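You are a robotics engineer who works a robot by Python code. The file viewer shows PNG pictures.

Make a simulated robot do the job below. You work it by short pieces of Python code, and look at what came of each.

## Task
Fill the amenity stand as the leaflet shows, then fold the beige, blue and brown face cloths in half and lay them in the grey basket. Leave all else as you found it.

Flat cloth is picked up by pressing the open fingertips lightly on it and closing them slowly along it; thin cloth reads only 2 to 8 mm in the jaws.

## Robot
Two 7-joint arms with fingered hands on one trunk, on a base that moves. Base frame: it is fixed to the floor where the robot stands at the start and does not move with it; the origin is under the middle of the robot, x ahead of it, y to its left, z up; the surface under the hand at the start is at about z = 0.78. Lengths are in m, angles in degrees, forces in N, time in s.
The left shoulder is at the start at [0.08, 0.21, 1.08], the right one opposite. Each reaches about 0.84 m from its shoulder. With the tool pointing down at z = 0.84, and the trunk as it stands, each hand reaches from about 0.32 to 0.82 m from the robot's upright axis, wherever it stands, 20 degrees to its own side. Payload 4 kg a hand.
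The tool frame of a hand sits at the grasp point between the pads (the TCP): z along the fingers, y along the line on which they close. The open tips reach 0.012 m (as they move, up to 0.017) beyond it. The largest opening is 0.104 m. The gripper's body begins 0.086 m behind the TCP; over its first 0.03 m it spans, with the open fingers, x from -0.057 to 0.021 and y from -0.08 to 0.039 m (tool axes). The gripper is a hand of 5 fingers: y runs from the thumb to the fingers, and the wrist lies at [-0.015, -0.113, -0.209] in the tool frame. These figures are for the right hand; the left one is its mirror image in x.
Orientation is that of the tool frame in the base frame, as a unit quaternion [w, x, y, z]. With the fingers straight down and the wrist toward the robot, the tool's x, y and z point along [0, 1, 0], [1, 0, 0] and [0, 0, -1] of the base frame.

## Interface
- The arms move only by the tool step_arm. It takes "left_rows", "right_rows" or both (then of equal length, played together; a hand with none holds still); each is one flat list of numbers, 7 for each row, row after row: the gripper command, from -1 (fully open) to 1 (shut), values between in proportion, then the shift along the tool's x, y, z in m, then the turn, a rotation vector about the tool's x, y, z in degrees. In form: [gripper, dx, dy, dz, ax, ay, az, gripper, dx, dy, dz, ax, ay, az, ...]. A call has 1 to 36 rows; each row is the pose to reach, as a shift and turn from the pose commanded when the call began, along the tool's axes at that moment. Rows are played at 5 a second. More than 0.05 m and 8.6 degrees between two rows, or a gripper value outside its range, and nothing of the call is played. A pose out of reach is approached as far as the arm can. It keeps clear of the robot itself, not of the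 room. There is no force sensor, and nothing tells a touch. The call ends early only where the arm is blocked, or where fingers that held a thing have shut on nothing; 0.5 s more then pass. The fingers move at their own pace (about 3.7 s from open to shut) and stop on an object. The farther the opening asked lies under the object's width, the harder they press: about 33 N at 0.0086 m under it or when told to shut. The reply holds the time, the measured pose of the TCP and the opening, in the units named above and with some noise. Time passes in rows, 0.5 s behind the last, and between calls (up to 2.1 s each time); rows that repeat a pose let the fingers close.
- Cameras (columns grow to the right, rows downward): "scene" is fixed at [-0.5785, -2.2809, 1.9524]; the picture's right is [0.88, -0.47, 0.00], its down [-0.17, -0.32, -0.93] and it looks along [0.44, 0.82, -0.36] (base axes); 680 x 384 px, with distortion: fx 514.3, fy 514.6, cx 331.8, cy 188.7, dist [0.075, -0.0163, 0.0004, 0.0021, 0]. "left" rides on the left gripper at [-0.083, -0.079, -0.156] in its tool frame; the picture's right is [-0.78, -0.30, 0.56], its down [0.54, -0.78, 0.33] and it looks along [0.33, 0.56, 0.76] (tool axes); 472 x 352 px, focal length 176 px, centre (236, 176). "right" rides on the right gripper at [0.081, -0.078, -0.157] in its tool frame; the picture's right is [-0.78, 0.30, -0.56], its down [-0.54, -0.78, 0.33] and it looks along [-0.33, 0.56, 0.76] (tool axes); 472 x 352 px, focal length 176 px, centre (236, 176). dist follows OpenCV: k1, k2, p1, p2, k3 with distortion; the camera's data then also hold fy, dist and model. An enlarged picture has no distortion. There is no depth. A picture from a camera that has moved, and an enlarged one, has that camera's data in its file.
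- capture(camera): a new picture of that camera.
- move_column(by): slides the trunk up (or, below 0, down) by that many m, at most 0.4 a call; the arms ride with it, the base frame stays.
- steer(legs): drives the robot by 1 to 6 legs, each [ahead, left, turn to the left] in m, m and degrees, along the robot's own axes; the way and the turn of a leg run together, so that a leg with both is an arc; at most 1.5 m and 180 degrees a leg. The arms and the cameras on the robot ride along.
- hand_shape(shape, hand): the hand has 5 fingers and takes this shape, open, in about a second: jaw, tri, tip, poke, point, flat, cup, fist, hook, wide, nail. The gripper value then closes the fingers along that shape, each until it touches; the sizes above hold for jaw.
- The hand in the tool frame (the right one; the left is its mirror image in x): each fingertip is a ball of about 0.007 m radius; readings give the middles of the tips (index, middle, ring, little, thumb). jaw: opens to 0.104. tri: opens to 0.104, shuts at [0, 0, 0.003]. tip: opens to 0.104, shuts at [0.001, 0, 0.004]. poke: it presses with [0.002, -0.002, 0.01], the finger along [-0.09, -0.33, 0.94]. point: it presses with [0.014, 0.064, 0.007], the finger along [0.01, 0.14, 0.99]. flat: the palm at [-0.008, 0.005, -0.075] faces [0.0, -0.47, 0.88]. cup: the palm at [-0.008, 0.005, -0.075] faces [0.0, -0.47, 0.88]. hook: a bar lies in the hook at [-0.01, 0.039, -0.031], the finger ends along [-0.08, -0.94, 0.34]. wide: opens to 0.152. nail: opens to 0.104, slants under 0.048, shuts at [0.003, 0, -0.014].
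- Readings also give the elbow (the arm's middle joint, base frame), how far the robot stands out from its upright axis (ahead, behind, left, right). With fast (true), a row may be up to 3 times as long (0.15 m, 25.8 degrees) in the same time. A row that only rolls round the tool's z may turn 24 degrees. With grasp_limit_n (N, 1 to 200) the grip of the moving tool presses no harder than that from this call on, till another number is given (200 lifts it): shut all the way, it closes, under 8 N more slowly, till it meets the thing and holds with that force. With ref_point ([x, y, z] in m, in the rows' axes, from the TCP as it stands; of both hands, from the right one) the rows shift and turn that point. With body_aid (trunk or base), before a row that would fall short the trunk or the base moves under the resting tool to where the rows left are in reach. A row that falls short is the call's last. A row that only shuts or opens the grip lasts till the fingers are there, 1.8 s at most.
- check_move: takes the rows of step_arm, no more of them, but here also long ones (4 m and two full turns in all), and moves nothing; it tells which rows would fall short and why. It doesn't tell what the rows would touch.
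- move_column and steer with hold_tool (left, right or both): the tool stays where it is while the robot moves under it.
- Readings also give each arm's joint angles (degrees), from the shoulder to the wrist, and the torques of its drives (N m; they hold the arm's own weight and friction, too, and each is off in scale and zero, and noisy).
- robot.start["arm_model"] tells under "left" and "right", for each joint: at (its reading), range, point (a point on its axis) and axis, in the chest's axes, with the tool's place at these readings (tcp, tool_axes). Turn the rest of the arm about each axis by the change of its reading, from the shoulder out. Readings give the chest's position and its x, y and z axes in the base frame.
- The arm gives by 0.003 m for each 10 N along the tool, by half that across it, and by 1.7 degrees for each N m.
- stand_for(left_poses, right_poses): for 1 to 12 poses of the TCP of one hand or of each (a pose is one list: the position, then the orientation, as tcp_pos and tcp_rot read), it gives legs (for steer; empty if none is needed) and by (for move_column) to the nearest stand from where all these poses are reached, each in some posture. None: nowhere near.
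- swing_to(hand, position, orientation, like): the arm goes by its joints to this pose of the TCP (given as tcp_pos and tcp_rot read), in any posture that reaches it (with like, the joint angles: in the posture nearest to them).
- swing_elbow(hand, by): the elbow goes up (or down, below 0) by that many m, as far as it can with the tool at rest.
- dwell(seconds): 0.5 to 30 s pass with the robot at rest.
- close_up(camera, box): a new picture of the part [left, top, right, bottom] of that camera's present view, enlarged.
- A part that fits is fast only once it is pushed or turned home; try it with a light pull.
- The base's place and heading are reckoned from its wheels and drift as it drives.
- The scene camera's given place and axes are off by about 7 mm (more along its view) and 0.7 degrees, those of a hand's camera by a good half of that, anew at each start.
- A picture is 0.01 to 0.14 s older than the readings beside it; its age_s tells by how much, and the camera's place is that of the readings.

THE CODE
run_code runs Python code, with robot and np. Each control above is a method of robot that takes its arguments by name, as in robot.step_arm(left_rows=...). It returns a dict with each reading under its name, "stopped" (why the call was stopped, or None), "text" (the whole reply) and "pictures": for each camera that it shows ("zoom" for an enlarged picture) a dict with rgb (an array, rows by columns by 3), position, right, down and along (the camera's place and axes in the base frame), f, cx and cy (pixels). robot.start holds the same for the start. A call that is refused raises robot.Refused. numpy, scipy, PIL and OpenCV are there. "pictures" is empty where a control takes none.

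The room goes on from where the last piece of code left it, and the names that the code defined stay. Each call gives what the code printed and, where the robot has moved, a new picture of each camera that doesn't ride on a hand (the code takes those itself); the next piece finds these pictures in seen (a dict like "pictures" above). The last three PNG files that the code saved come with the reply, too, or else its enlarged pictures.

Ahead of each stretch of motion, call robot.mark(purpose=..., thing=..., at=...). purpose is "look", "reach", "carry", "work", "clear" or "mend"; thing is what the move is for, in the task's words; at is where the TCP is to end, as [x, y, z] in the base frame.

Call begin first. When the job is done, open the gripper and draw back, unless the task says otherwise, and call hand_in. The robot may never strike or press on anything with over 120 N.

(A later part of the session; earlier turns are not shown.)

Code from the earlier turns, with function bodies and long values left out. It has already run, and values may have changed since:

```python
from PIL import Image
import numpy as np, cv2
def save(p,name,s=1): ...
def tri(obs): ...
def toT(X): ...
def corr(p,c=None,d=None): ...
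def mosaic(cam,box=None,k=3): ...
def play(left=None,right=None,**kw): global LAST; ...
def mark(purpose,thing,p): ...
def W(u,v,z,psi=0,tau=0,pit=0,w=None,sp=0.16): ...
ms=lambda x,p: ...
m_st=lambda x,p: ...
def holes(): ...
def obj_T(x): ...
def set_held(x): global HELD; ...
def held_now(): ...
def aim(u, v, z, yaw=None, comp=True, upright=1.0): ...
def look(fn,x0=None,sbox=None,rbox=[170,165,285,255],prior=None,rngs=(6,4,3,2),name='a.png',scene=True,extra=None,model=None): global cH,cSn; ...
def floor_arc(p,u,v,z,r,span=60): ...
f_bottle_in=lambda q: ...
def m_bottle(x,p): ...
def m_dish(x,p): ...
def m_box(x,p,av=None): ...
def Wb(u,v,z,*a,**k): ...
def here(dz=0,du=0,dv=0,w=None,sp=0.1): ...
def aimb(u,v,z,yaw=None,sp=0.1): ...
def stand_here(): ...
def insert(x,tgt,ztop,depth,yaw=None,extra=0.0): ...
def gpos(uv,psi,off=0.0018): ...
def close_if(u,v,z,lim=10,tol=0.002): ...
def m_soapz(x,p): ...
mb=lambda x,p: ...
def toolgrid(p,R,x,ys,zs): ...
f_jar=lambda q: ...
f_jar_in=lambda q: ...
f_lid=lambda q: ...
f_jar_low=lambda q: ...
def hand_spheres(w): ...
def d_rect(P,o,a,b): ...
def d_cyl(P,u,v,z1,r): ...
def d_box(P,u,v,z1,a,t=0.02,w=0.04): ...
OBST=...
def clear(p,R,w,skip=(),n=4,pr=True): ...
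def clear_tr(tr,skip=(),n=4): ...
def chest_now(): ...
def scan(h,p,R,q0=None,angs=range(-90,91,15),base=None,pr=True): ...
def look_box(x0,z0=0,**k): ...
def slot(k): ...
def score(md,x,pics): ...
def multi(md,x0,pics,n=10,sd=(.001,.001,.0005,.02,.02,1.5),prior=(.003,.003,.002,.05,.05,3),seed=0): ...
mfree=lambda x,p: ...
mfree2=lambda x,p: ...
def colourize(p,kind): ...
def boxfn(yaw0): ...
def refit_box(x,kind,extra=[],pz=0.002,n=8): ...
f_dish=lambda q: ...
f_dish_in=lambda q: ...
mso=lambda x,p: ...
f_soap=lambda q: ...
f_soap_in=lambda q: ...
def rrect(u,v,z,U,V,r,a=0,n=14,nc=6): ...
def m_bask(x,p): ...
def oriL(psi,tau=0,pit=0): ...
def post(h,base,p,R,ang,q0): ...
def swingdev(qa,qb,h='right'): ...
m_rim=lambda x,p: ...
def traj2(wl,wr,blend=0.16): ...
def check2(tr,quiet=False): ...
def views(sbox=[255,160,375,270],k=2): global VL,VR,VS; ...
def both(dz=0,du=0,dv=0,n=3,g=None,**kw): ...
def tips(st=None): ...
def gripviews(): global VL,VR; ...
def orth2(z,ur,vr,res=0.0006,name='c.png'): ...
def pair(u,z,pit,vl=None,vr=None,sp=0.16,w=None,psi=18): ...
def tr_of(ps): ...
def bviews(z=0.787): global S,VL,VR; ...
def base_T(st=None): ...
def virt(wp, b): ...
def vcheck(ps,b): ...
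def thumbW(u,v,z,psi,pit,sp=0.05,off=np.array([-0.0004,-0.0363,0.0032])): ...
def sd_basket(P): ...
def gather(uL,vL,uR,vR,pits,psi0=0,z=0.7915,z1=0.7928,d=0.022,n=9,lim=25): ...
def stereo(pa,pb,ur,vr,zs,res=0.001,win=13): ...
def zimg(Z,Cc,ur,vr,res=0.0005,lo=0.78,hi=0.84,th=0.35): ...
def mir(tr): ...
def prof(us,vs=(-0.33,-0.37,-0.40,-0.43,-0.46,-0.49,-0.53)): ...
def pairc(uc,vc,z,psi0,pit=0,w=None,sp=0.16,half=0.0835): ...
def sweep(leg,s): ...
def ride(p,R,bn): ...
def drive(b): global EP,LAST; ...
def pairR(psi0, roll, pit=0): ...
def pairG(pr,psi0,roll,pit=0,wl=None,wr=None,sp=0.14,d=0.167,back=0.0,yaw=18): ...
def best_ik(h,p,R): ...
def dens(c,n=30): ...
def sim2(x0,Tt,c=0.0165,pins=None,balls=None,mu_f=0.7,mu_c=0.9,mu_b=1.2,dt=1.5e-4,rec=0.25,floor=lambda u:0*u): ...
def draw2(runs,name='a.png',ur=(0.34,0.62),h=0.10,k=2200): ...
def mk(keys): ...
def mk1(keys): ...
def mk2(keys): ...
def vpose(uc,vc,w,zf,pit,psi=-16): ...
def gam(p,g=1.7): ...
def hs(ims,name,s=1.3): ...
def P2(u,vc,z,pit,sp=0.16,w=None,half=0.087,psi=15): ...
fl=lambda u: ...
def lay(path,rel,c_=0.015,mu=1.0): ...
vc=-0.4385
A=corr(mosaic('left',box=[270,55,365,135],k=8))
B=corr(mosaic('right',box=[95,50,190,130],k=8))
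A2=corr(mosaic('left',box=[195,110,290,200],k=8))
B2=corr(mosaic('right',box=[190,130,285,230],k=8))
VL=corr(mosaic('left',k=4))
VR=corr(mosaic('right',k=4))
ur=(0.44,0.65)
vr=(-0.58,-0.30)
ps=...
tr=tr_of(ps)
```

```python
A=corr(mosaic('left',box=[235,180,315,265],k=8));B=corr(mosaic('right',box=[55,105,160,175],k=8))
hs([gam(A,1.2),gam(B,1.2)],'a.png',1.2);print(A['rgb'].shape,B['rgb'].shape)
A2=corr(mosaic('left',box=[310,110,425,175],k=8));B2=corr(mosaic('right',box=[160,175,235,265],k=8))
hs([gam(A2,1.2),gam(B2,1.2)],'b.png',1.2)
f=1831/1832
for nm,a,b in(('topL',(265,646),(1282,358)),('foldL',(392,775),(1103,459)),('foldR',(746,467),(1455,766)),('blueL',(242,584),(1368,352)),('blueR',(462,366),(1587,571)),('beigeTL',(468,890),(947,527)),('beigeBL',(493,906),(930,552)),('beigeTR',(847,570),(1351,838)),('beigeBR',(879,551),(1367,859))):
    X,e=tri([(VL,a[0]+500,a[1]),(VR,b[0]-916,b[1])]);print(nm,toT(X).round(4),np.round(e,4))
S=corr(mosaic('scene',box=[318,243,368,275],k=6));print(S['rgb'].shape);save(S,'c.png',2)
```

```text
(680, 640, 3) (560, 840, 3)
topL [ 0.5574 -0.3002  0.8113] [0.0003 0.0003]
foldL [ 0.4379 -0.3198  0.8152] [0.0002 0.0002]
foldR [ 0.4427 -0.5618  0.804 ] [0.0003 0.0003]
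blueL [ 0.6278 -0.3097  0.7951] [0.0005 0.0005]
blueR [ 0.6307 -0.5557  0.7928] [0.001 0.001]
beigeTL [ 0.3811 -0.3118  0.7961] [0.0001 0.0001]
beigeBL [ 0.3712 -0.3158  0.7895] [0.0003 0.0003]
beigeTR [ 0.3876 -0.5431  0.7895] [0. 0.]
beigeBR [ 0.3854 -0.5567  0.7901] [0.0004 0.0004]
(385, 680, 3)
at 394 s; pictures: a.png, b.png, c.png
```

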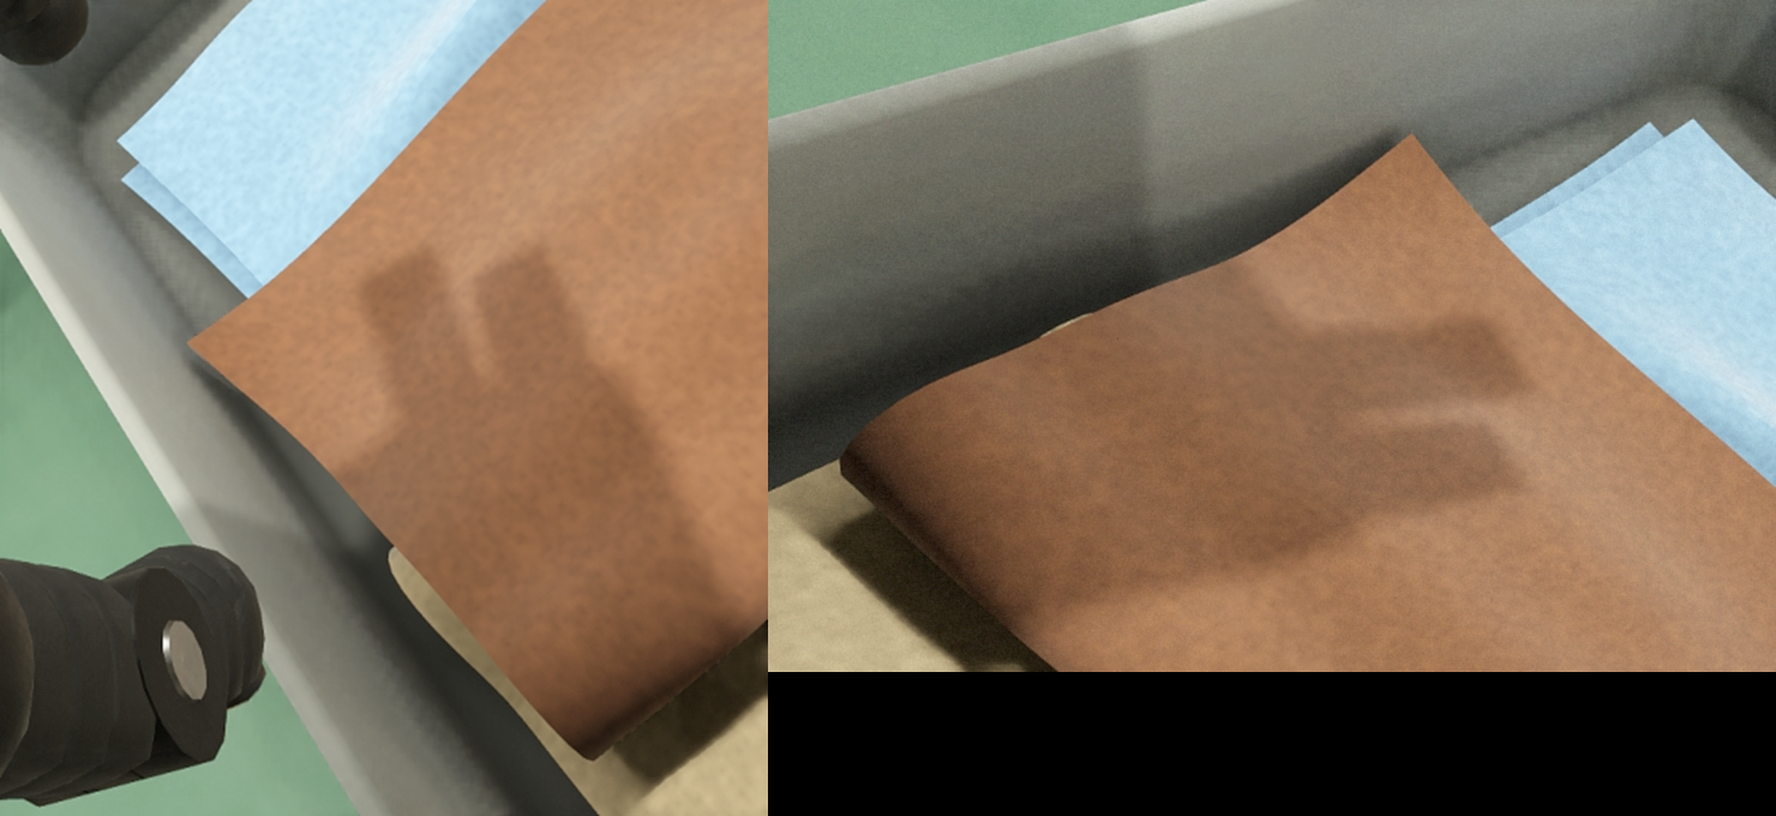

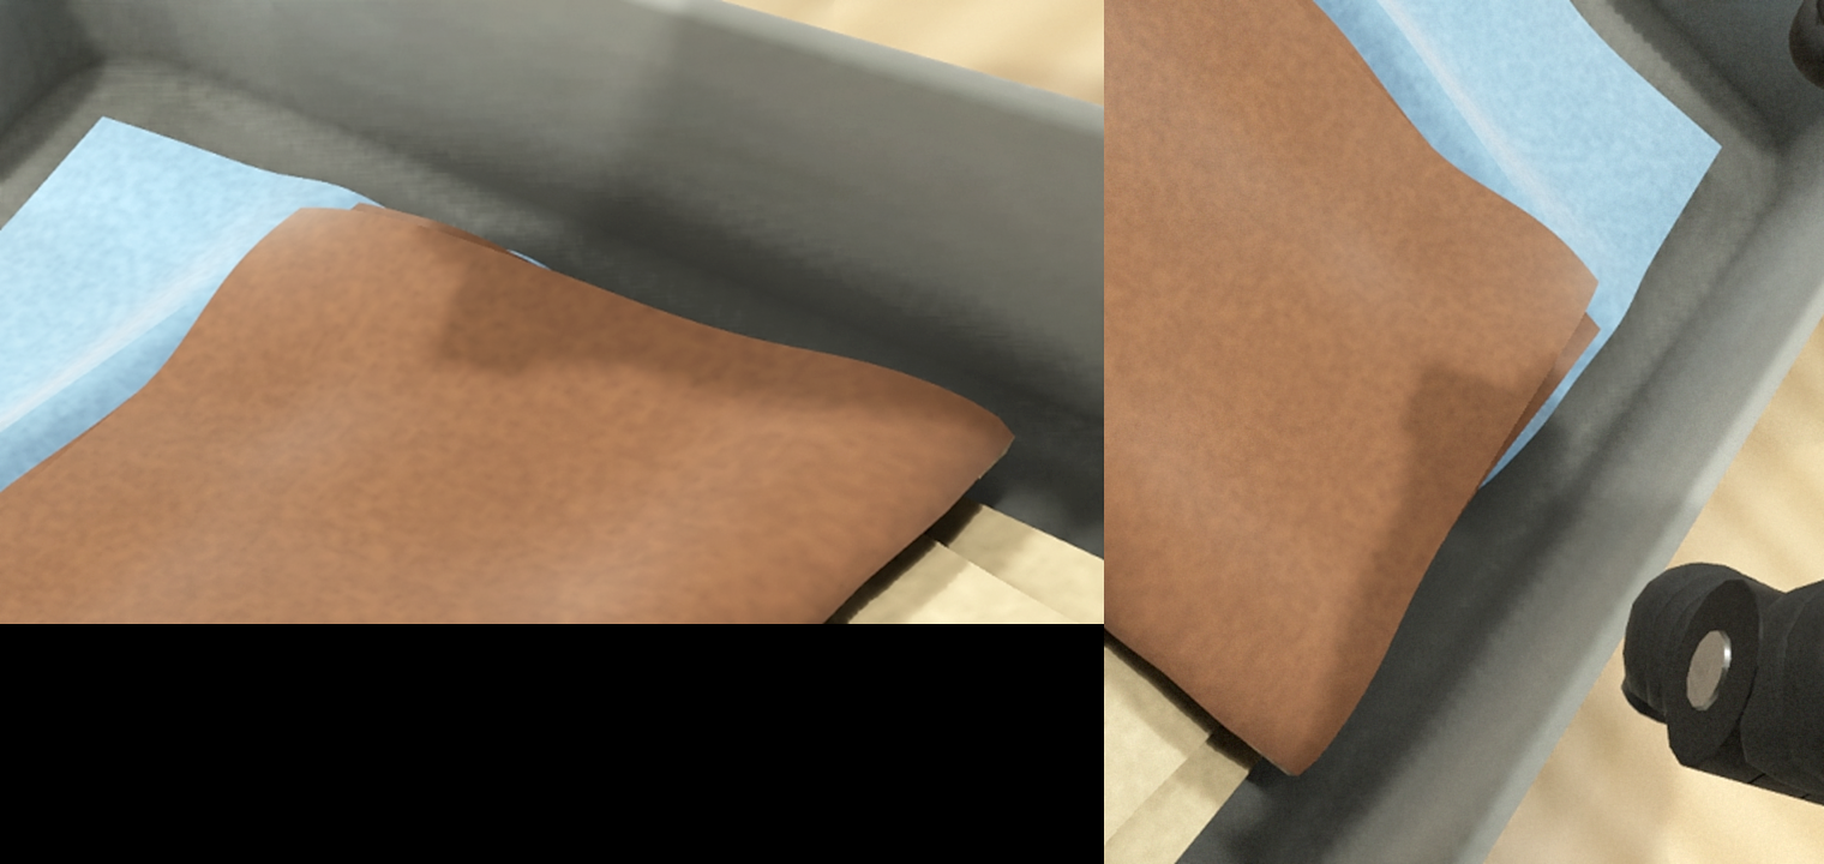

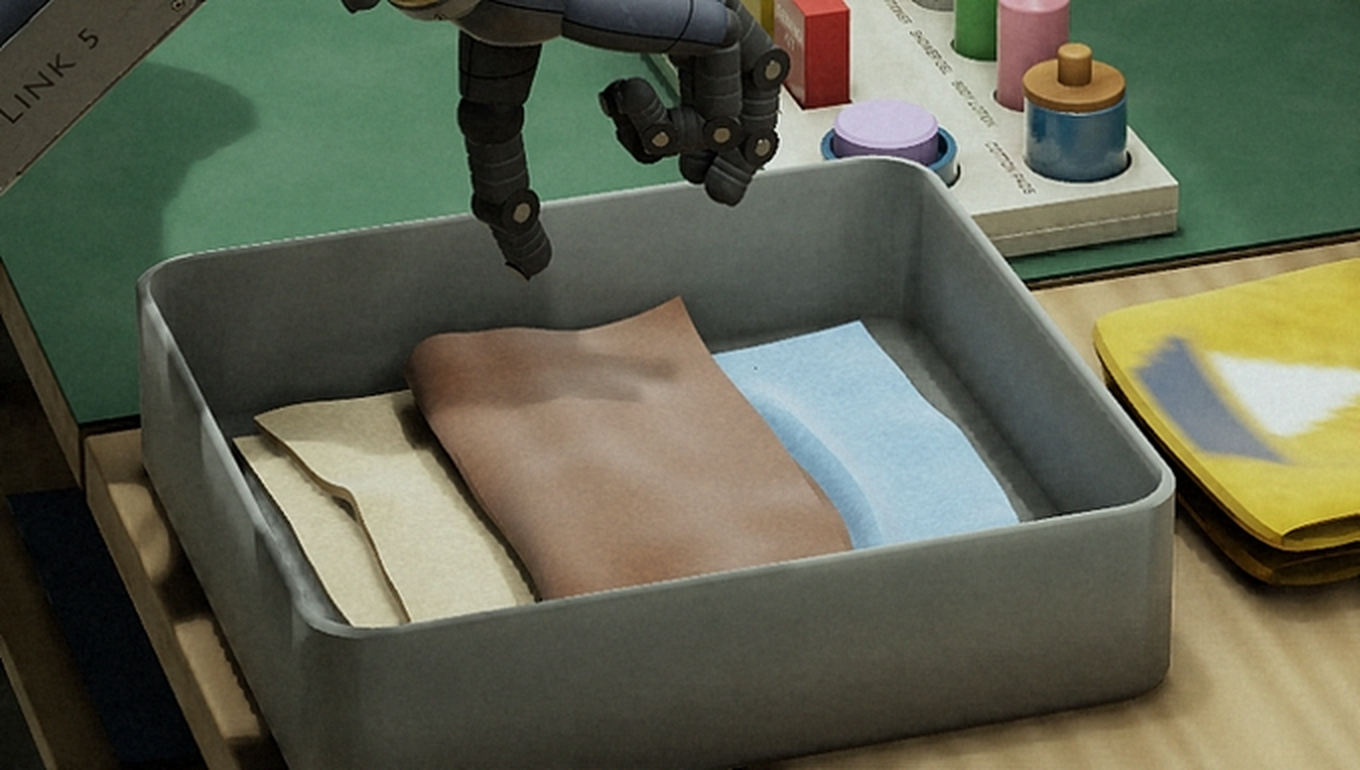

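```python
wl=[W(0.41,-0.27,0.99,-8,0,20,w=0.104,sp=0.08)];wr=[W(0.39,-0.58,0.99,5,0,20,w=0.104,sp=0.08)]
tr=traj2(wl,wr);print(len(tr['left']))
if check2(tr):
    mark('clear','brown face cloth',wr[0][0])
    st=play(**tr)
s0=robot.start['pictures']['scene']['rgb'];s1=robot.capture(camera='scene')['pictures']['scene']['rgb']
Image.fromarray(np.vstack([np.array(Image.fromarray(np.asarray(s).astype(np.uint8)).resize((1360,768),Image.LANCZOS)) for s in(s0,s1)])).save('a.png')
S=corr(mosaic('scene',box=[290,140,440,300],k=6));save(S,'b.png',1.5)
VL=corr(mosaic('left',k=2));VR=corr(mosaic('right',k=2));hs([gam(VL,1.1),gam(VR,1.1)],'c.png',1.0)
```

```text
9
['every row is in reach']
left t 396.1 tcpT [ 0.4089 -0.2697  0.9901] err mm [-1.1  0.3  0.1] deg [-0.09 -0.06  0.04] w 0.0986 q [7.3, 90.1, -98.9, 123.9, 36.5, -114.7, 117.8] elbowT [ 0.45 -0.02  1.19]
right t 396.1 tcpT [ 0.3892 -0.5796  0.9904] err mm [-0.8  0.4  0.4] deg [ 0.09  0.07 -0.19] w 0.1008 q [69.2, 32.3, -44.2, 117.0, 55.3, -83.1, -18.4] elbowT [ 0.03 -0.54  0.92]
at 396 s; pictures: scene, a.png, b.png, c.png
```

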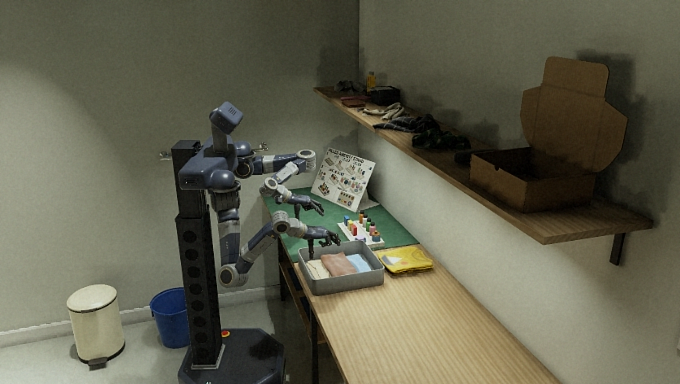

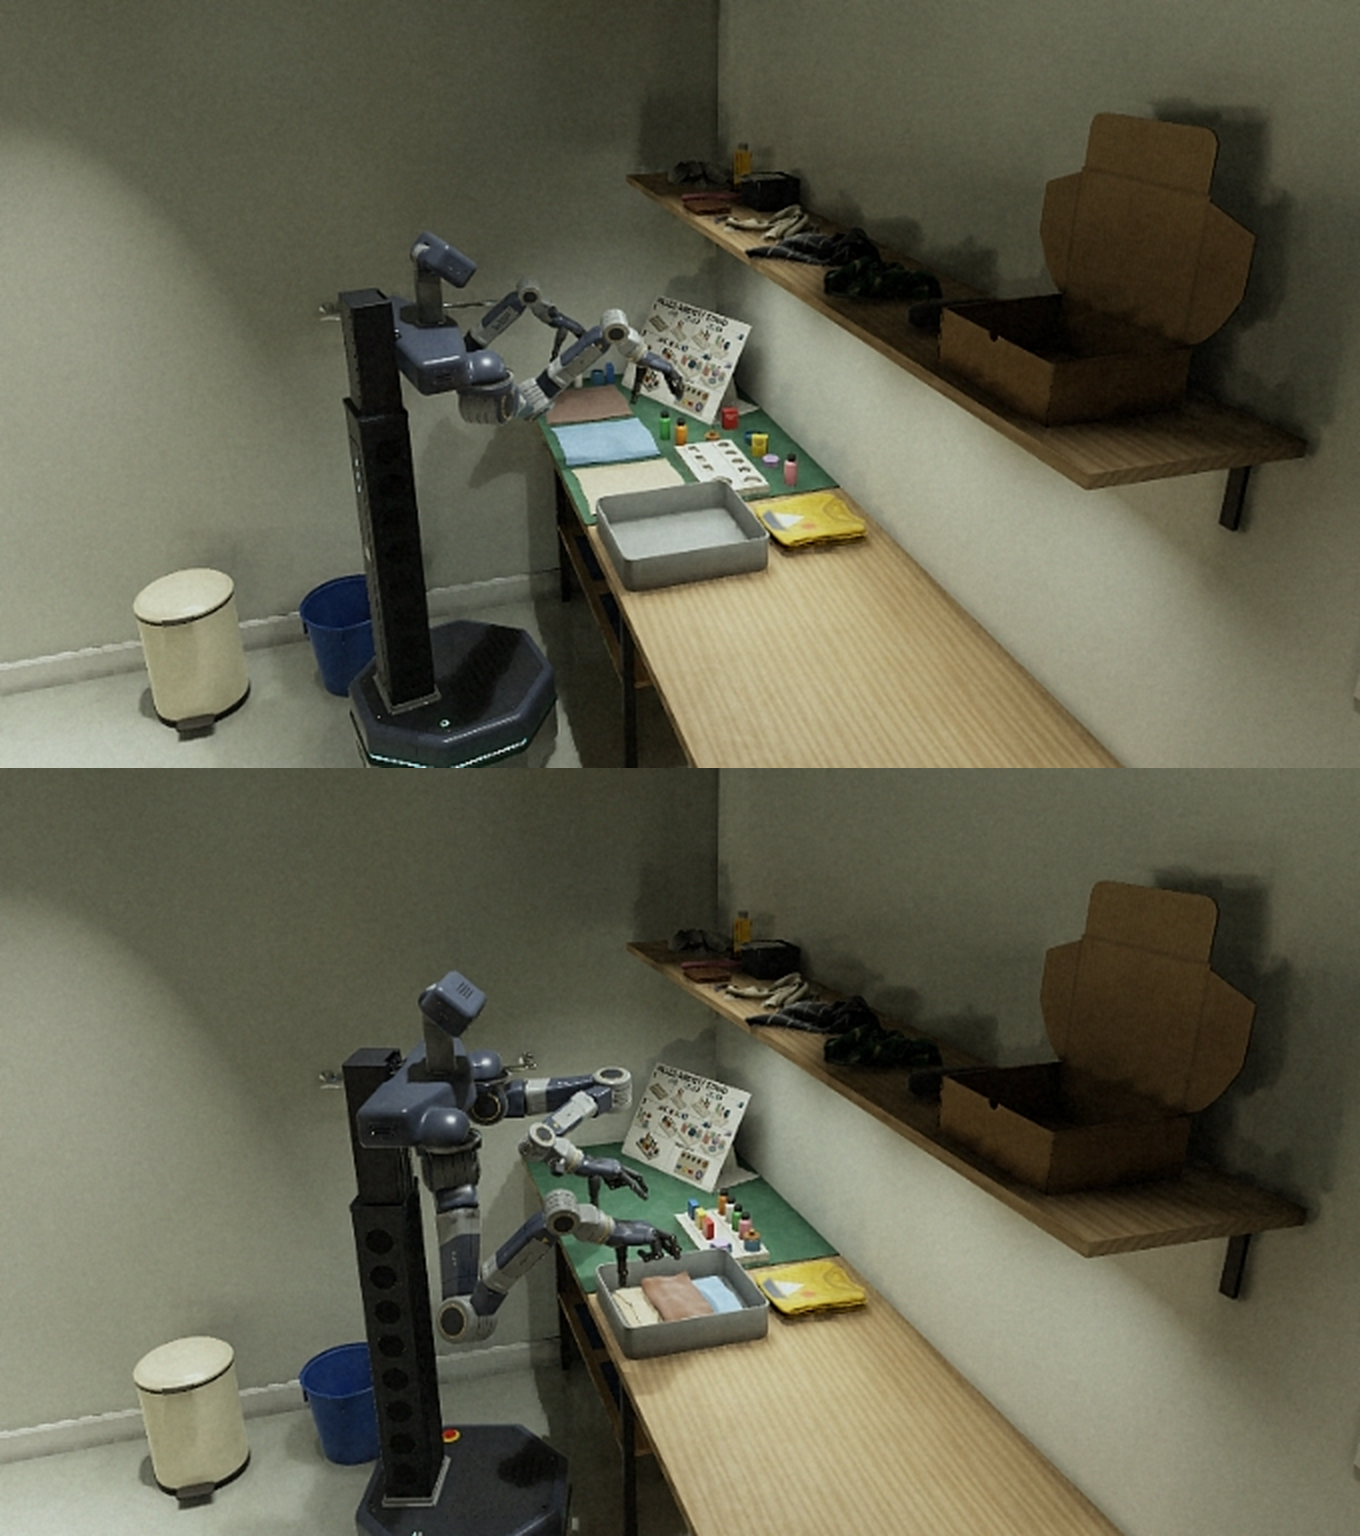

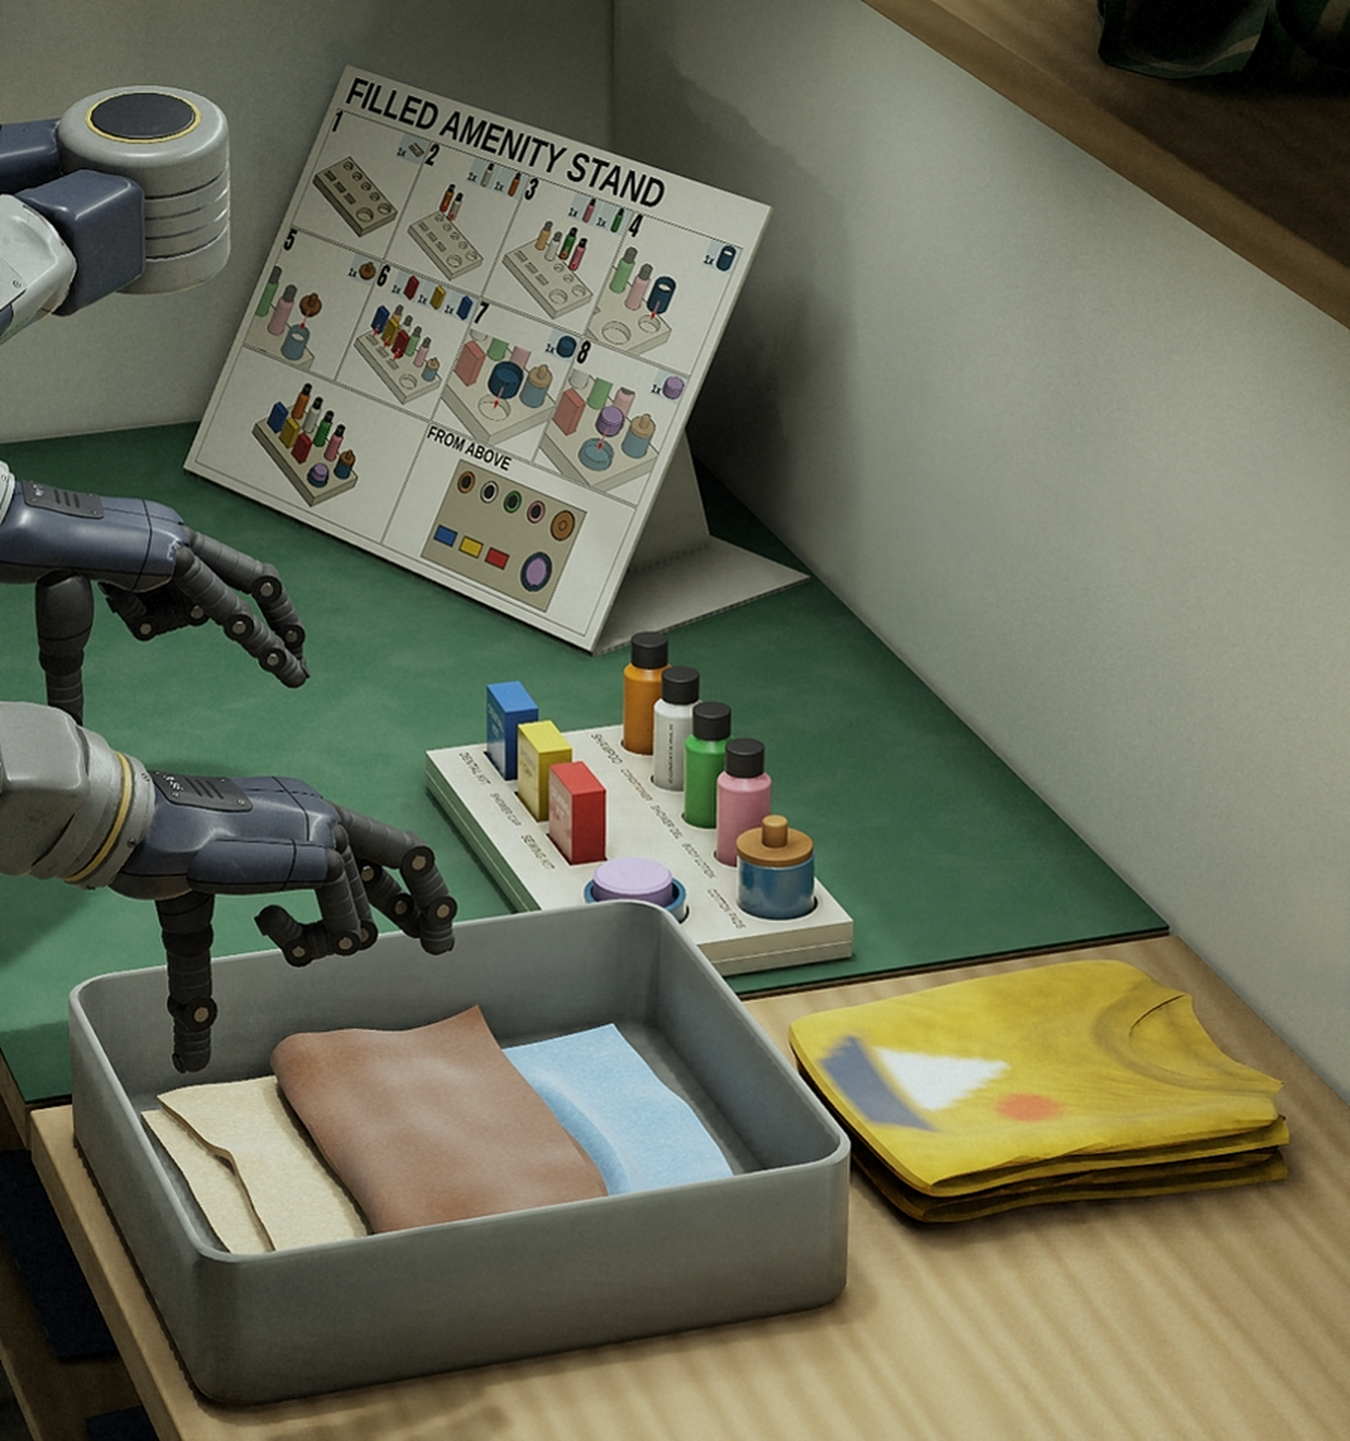

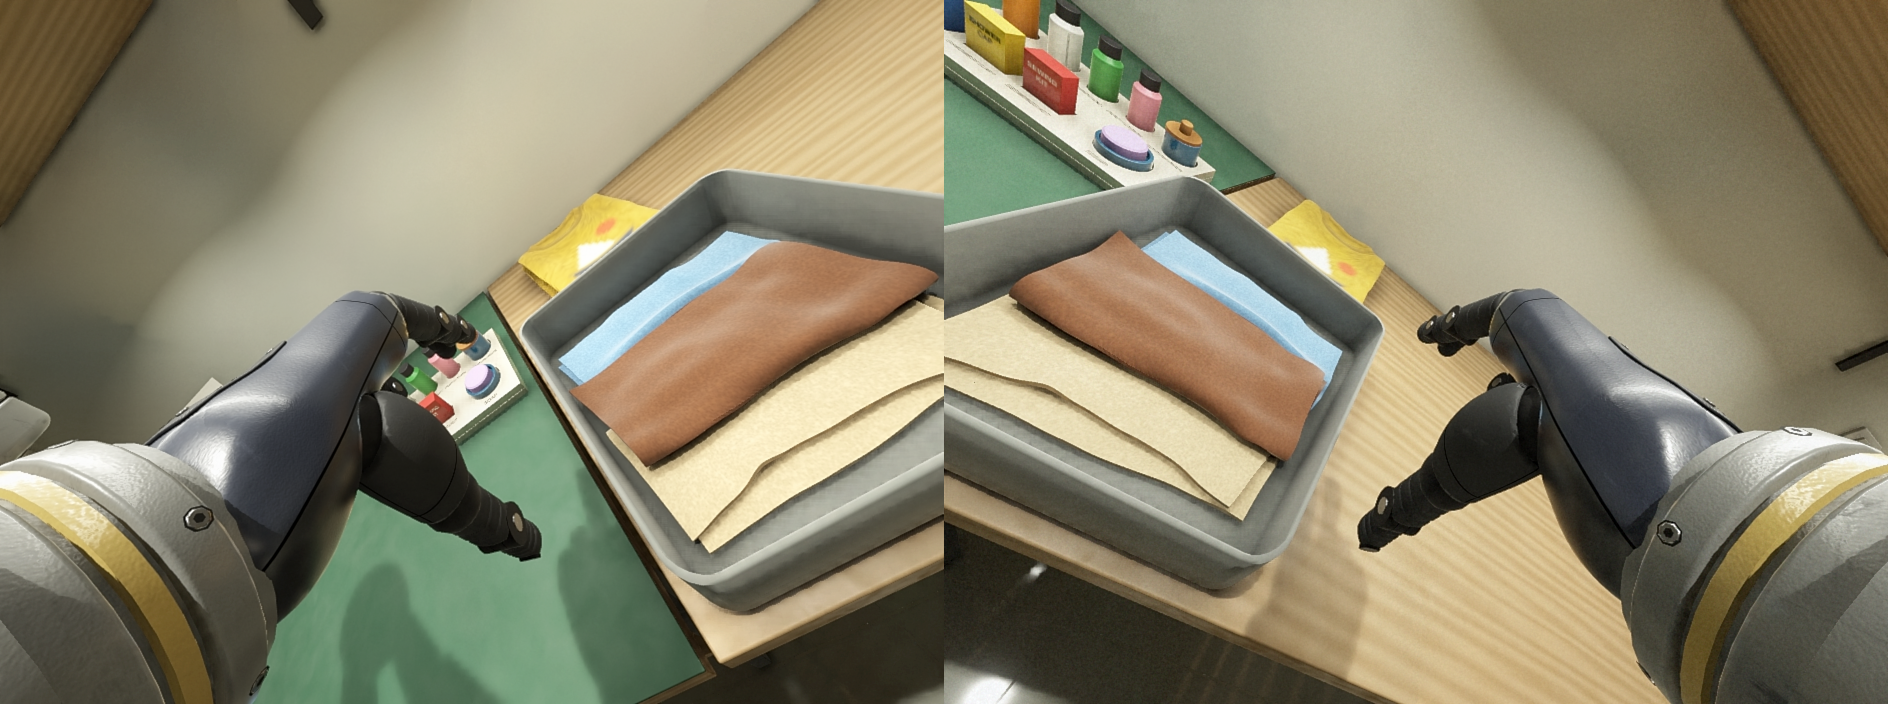

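Request:
hand_in()

```text
Handed in.
```

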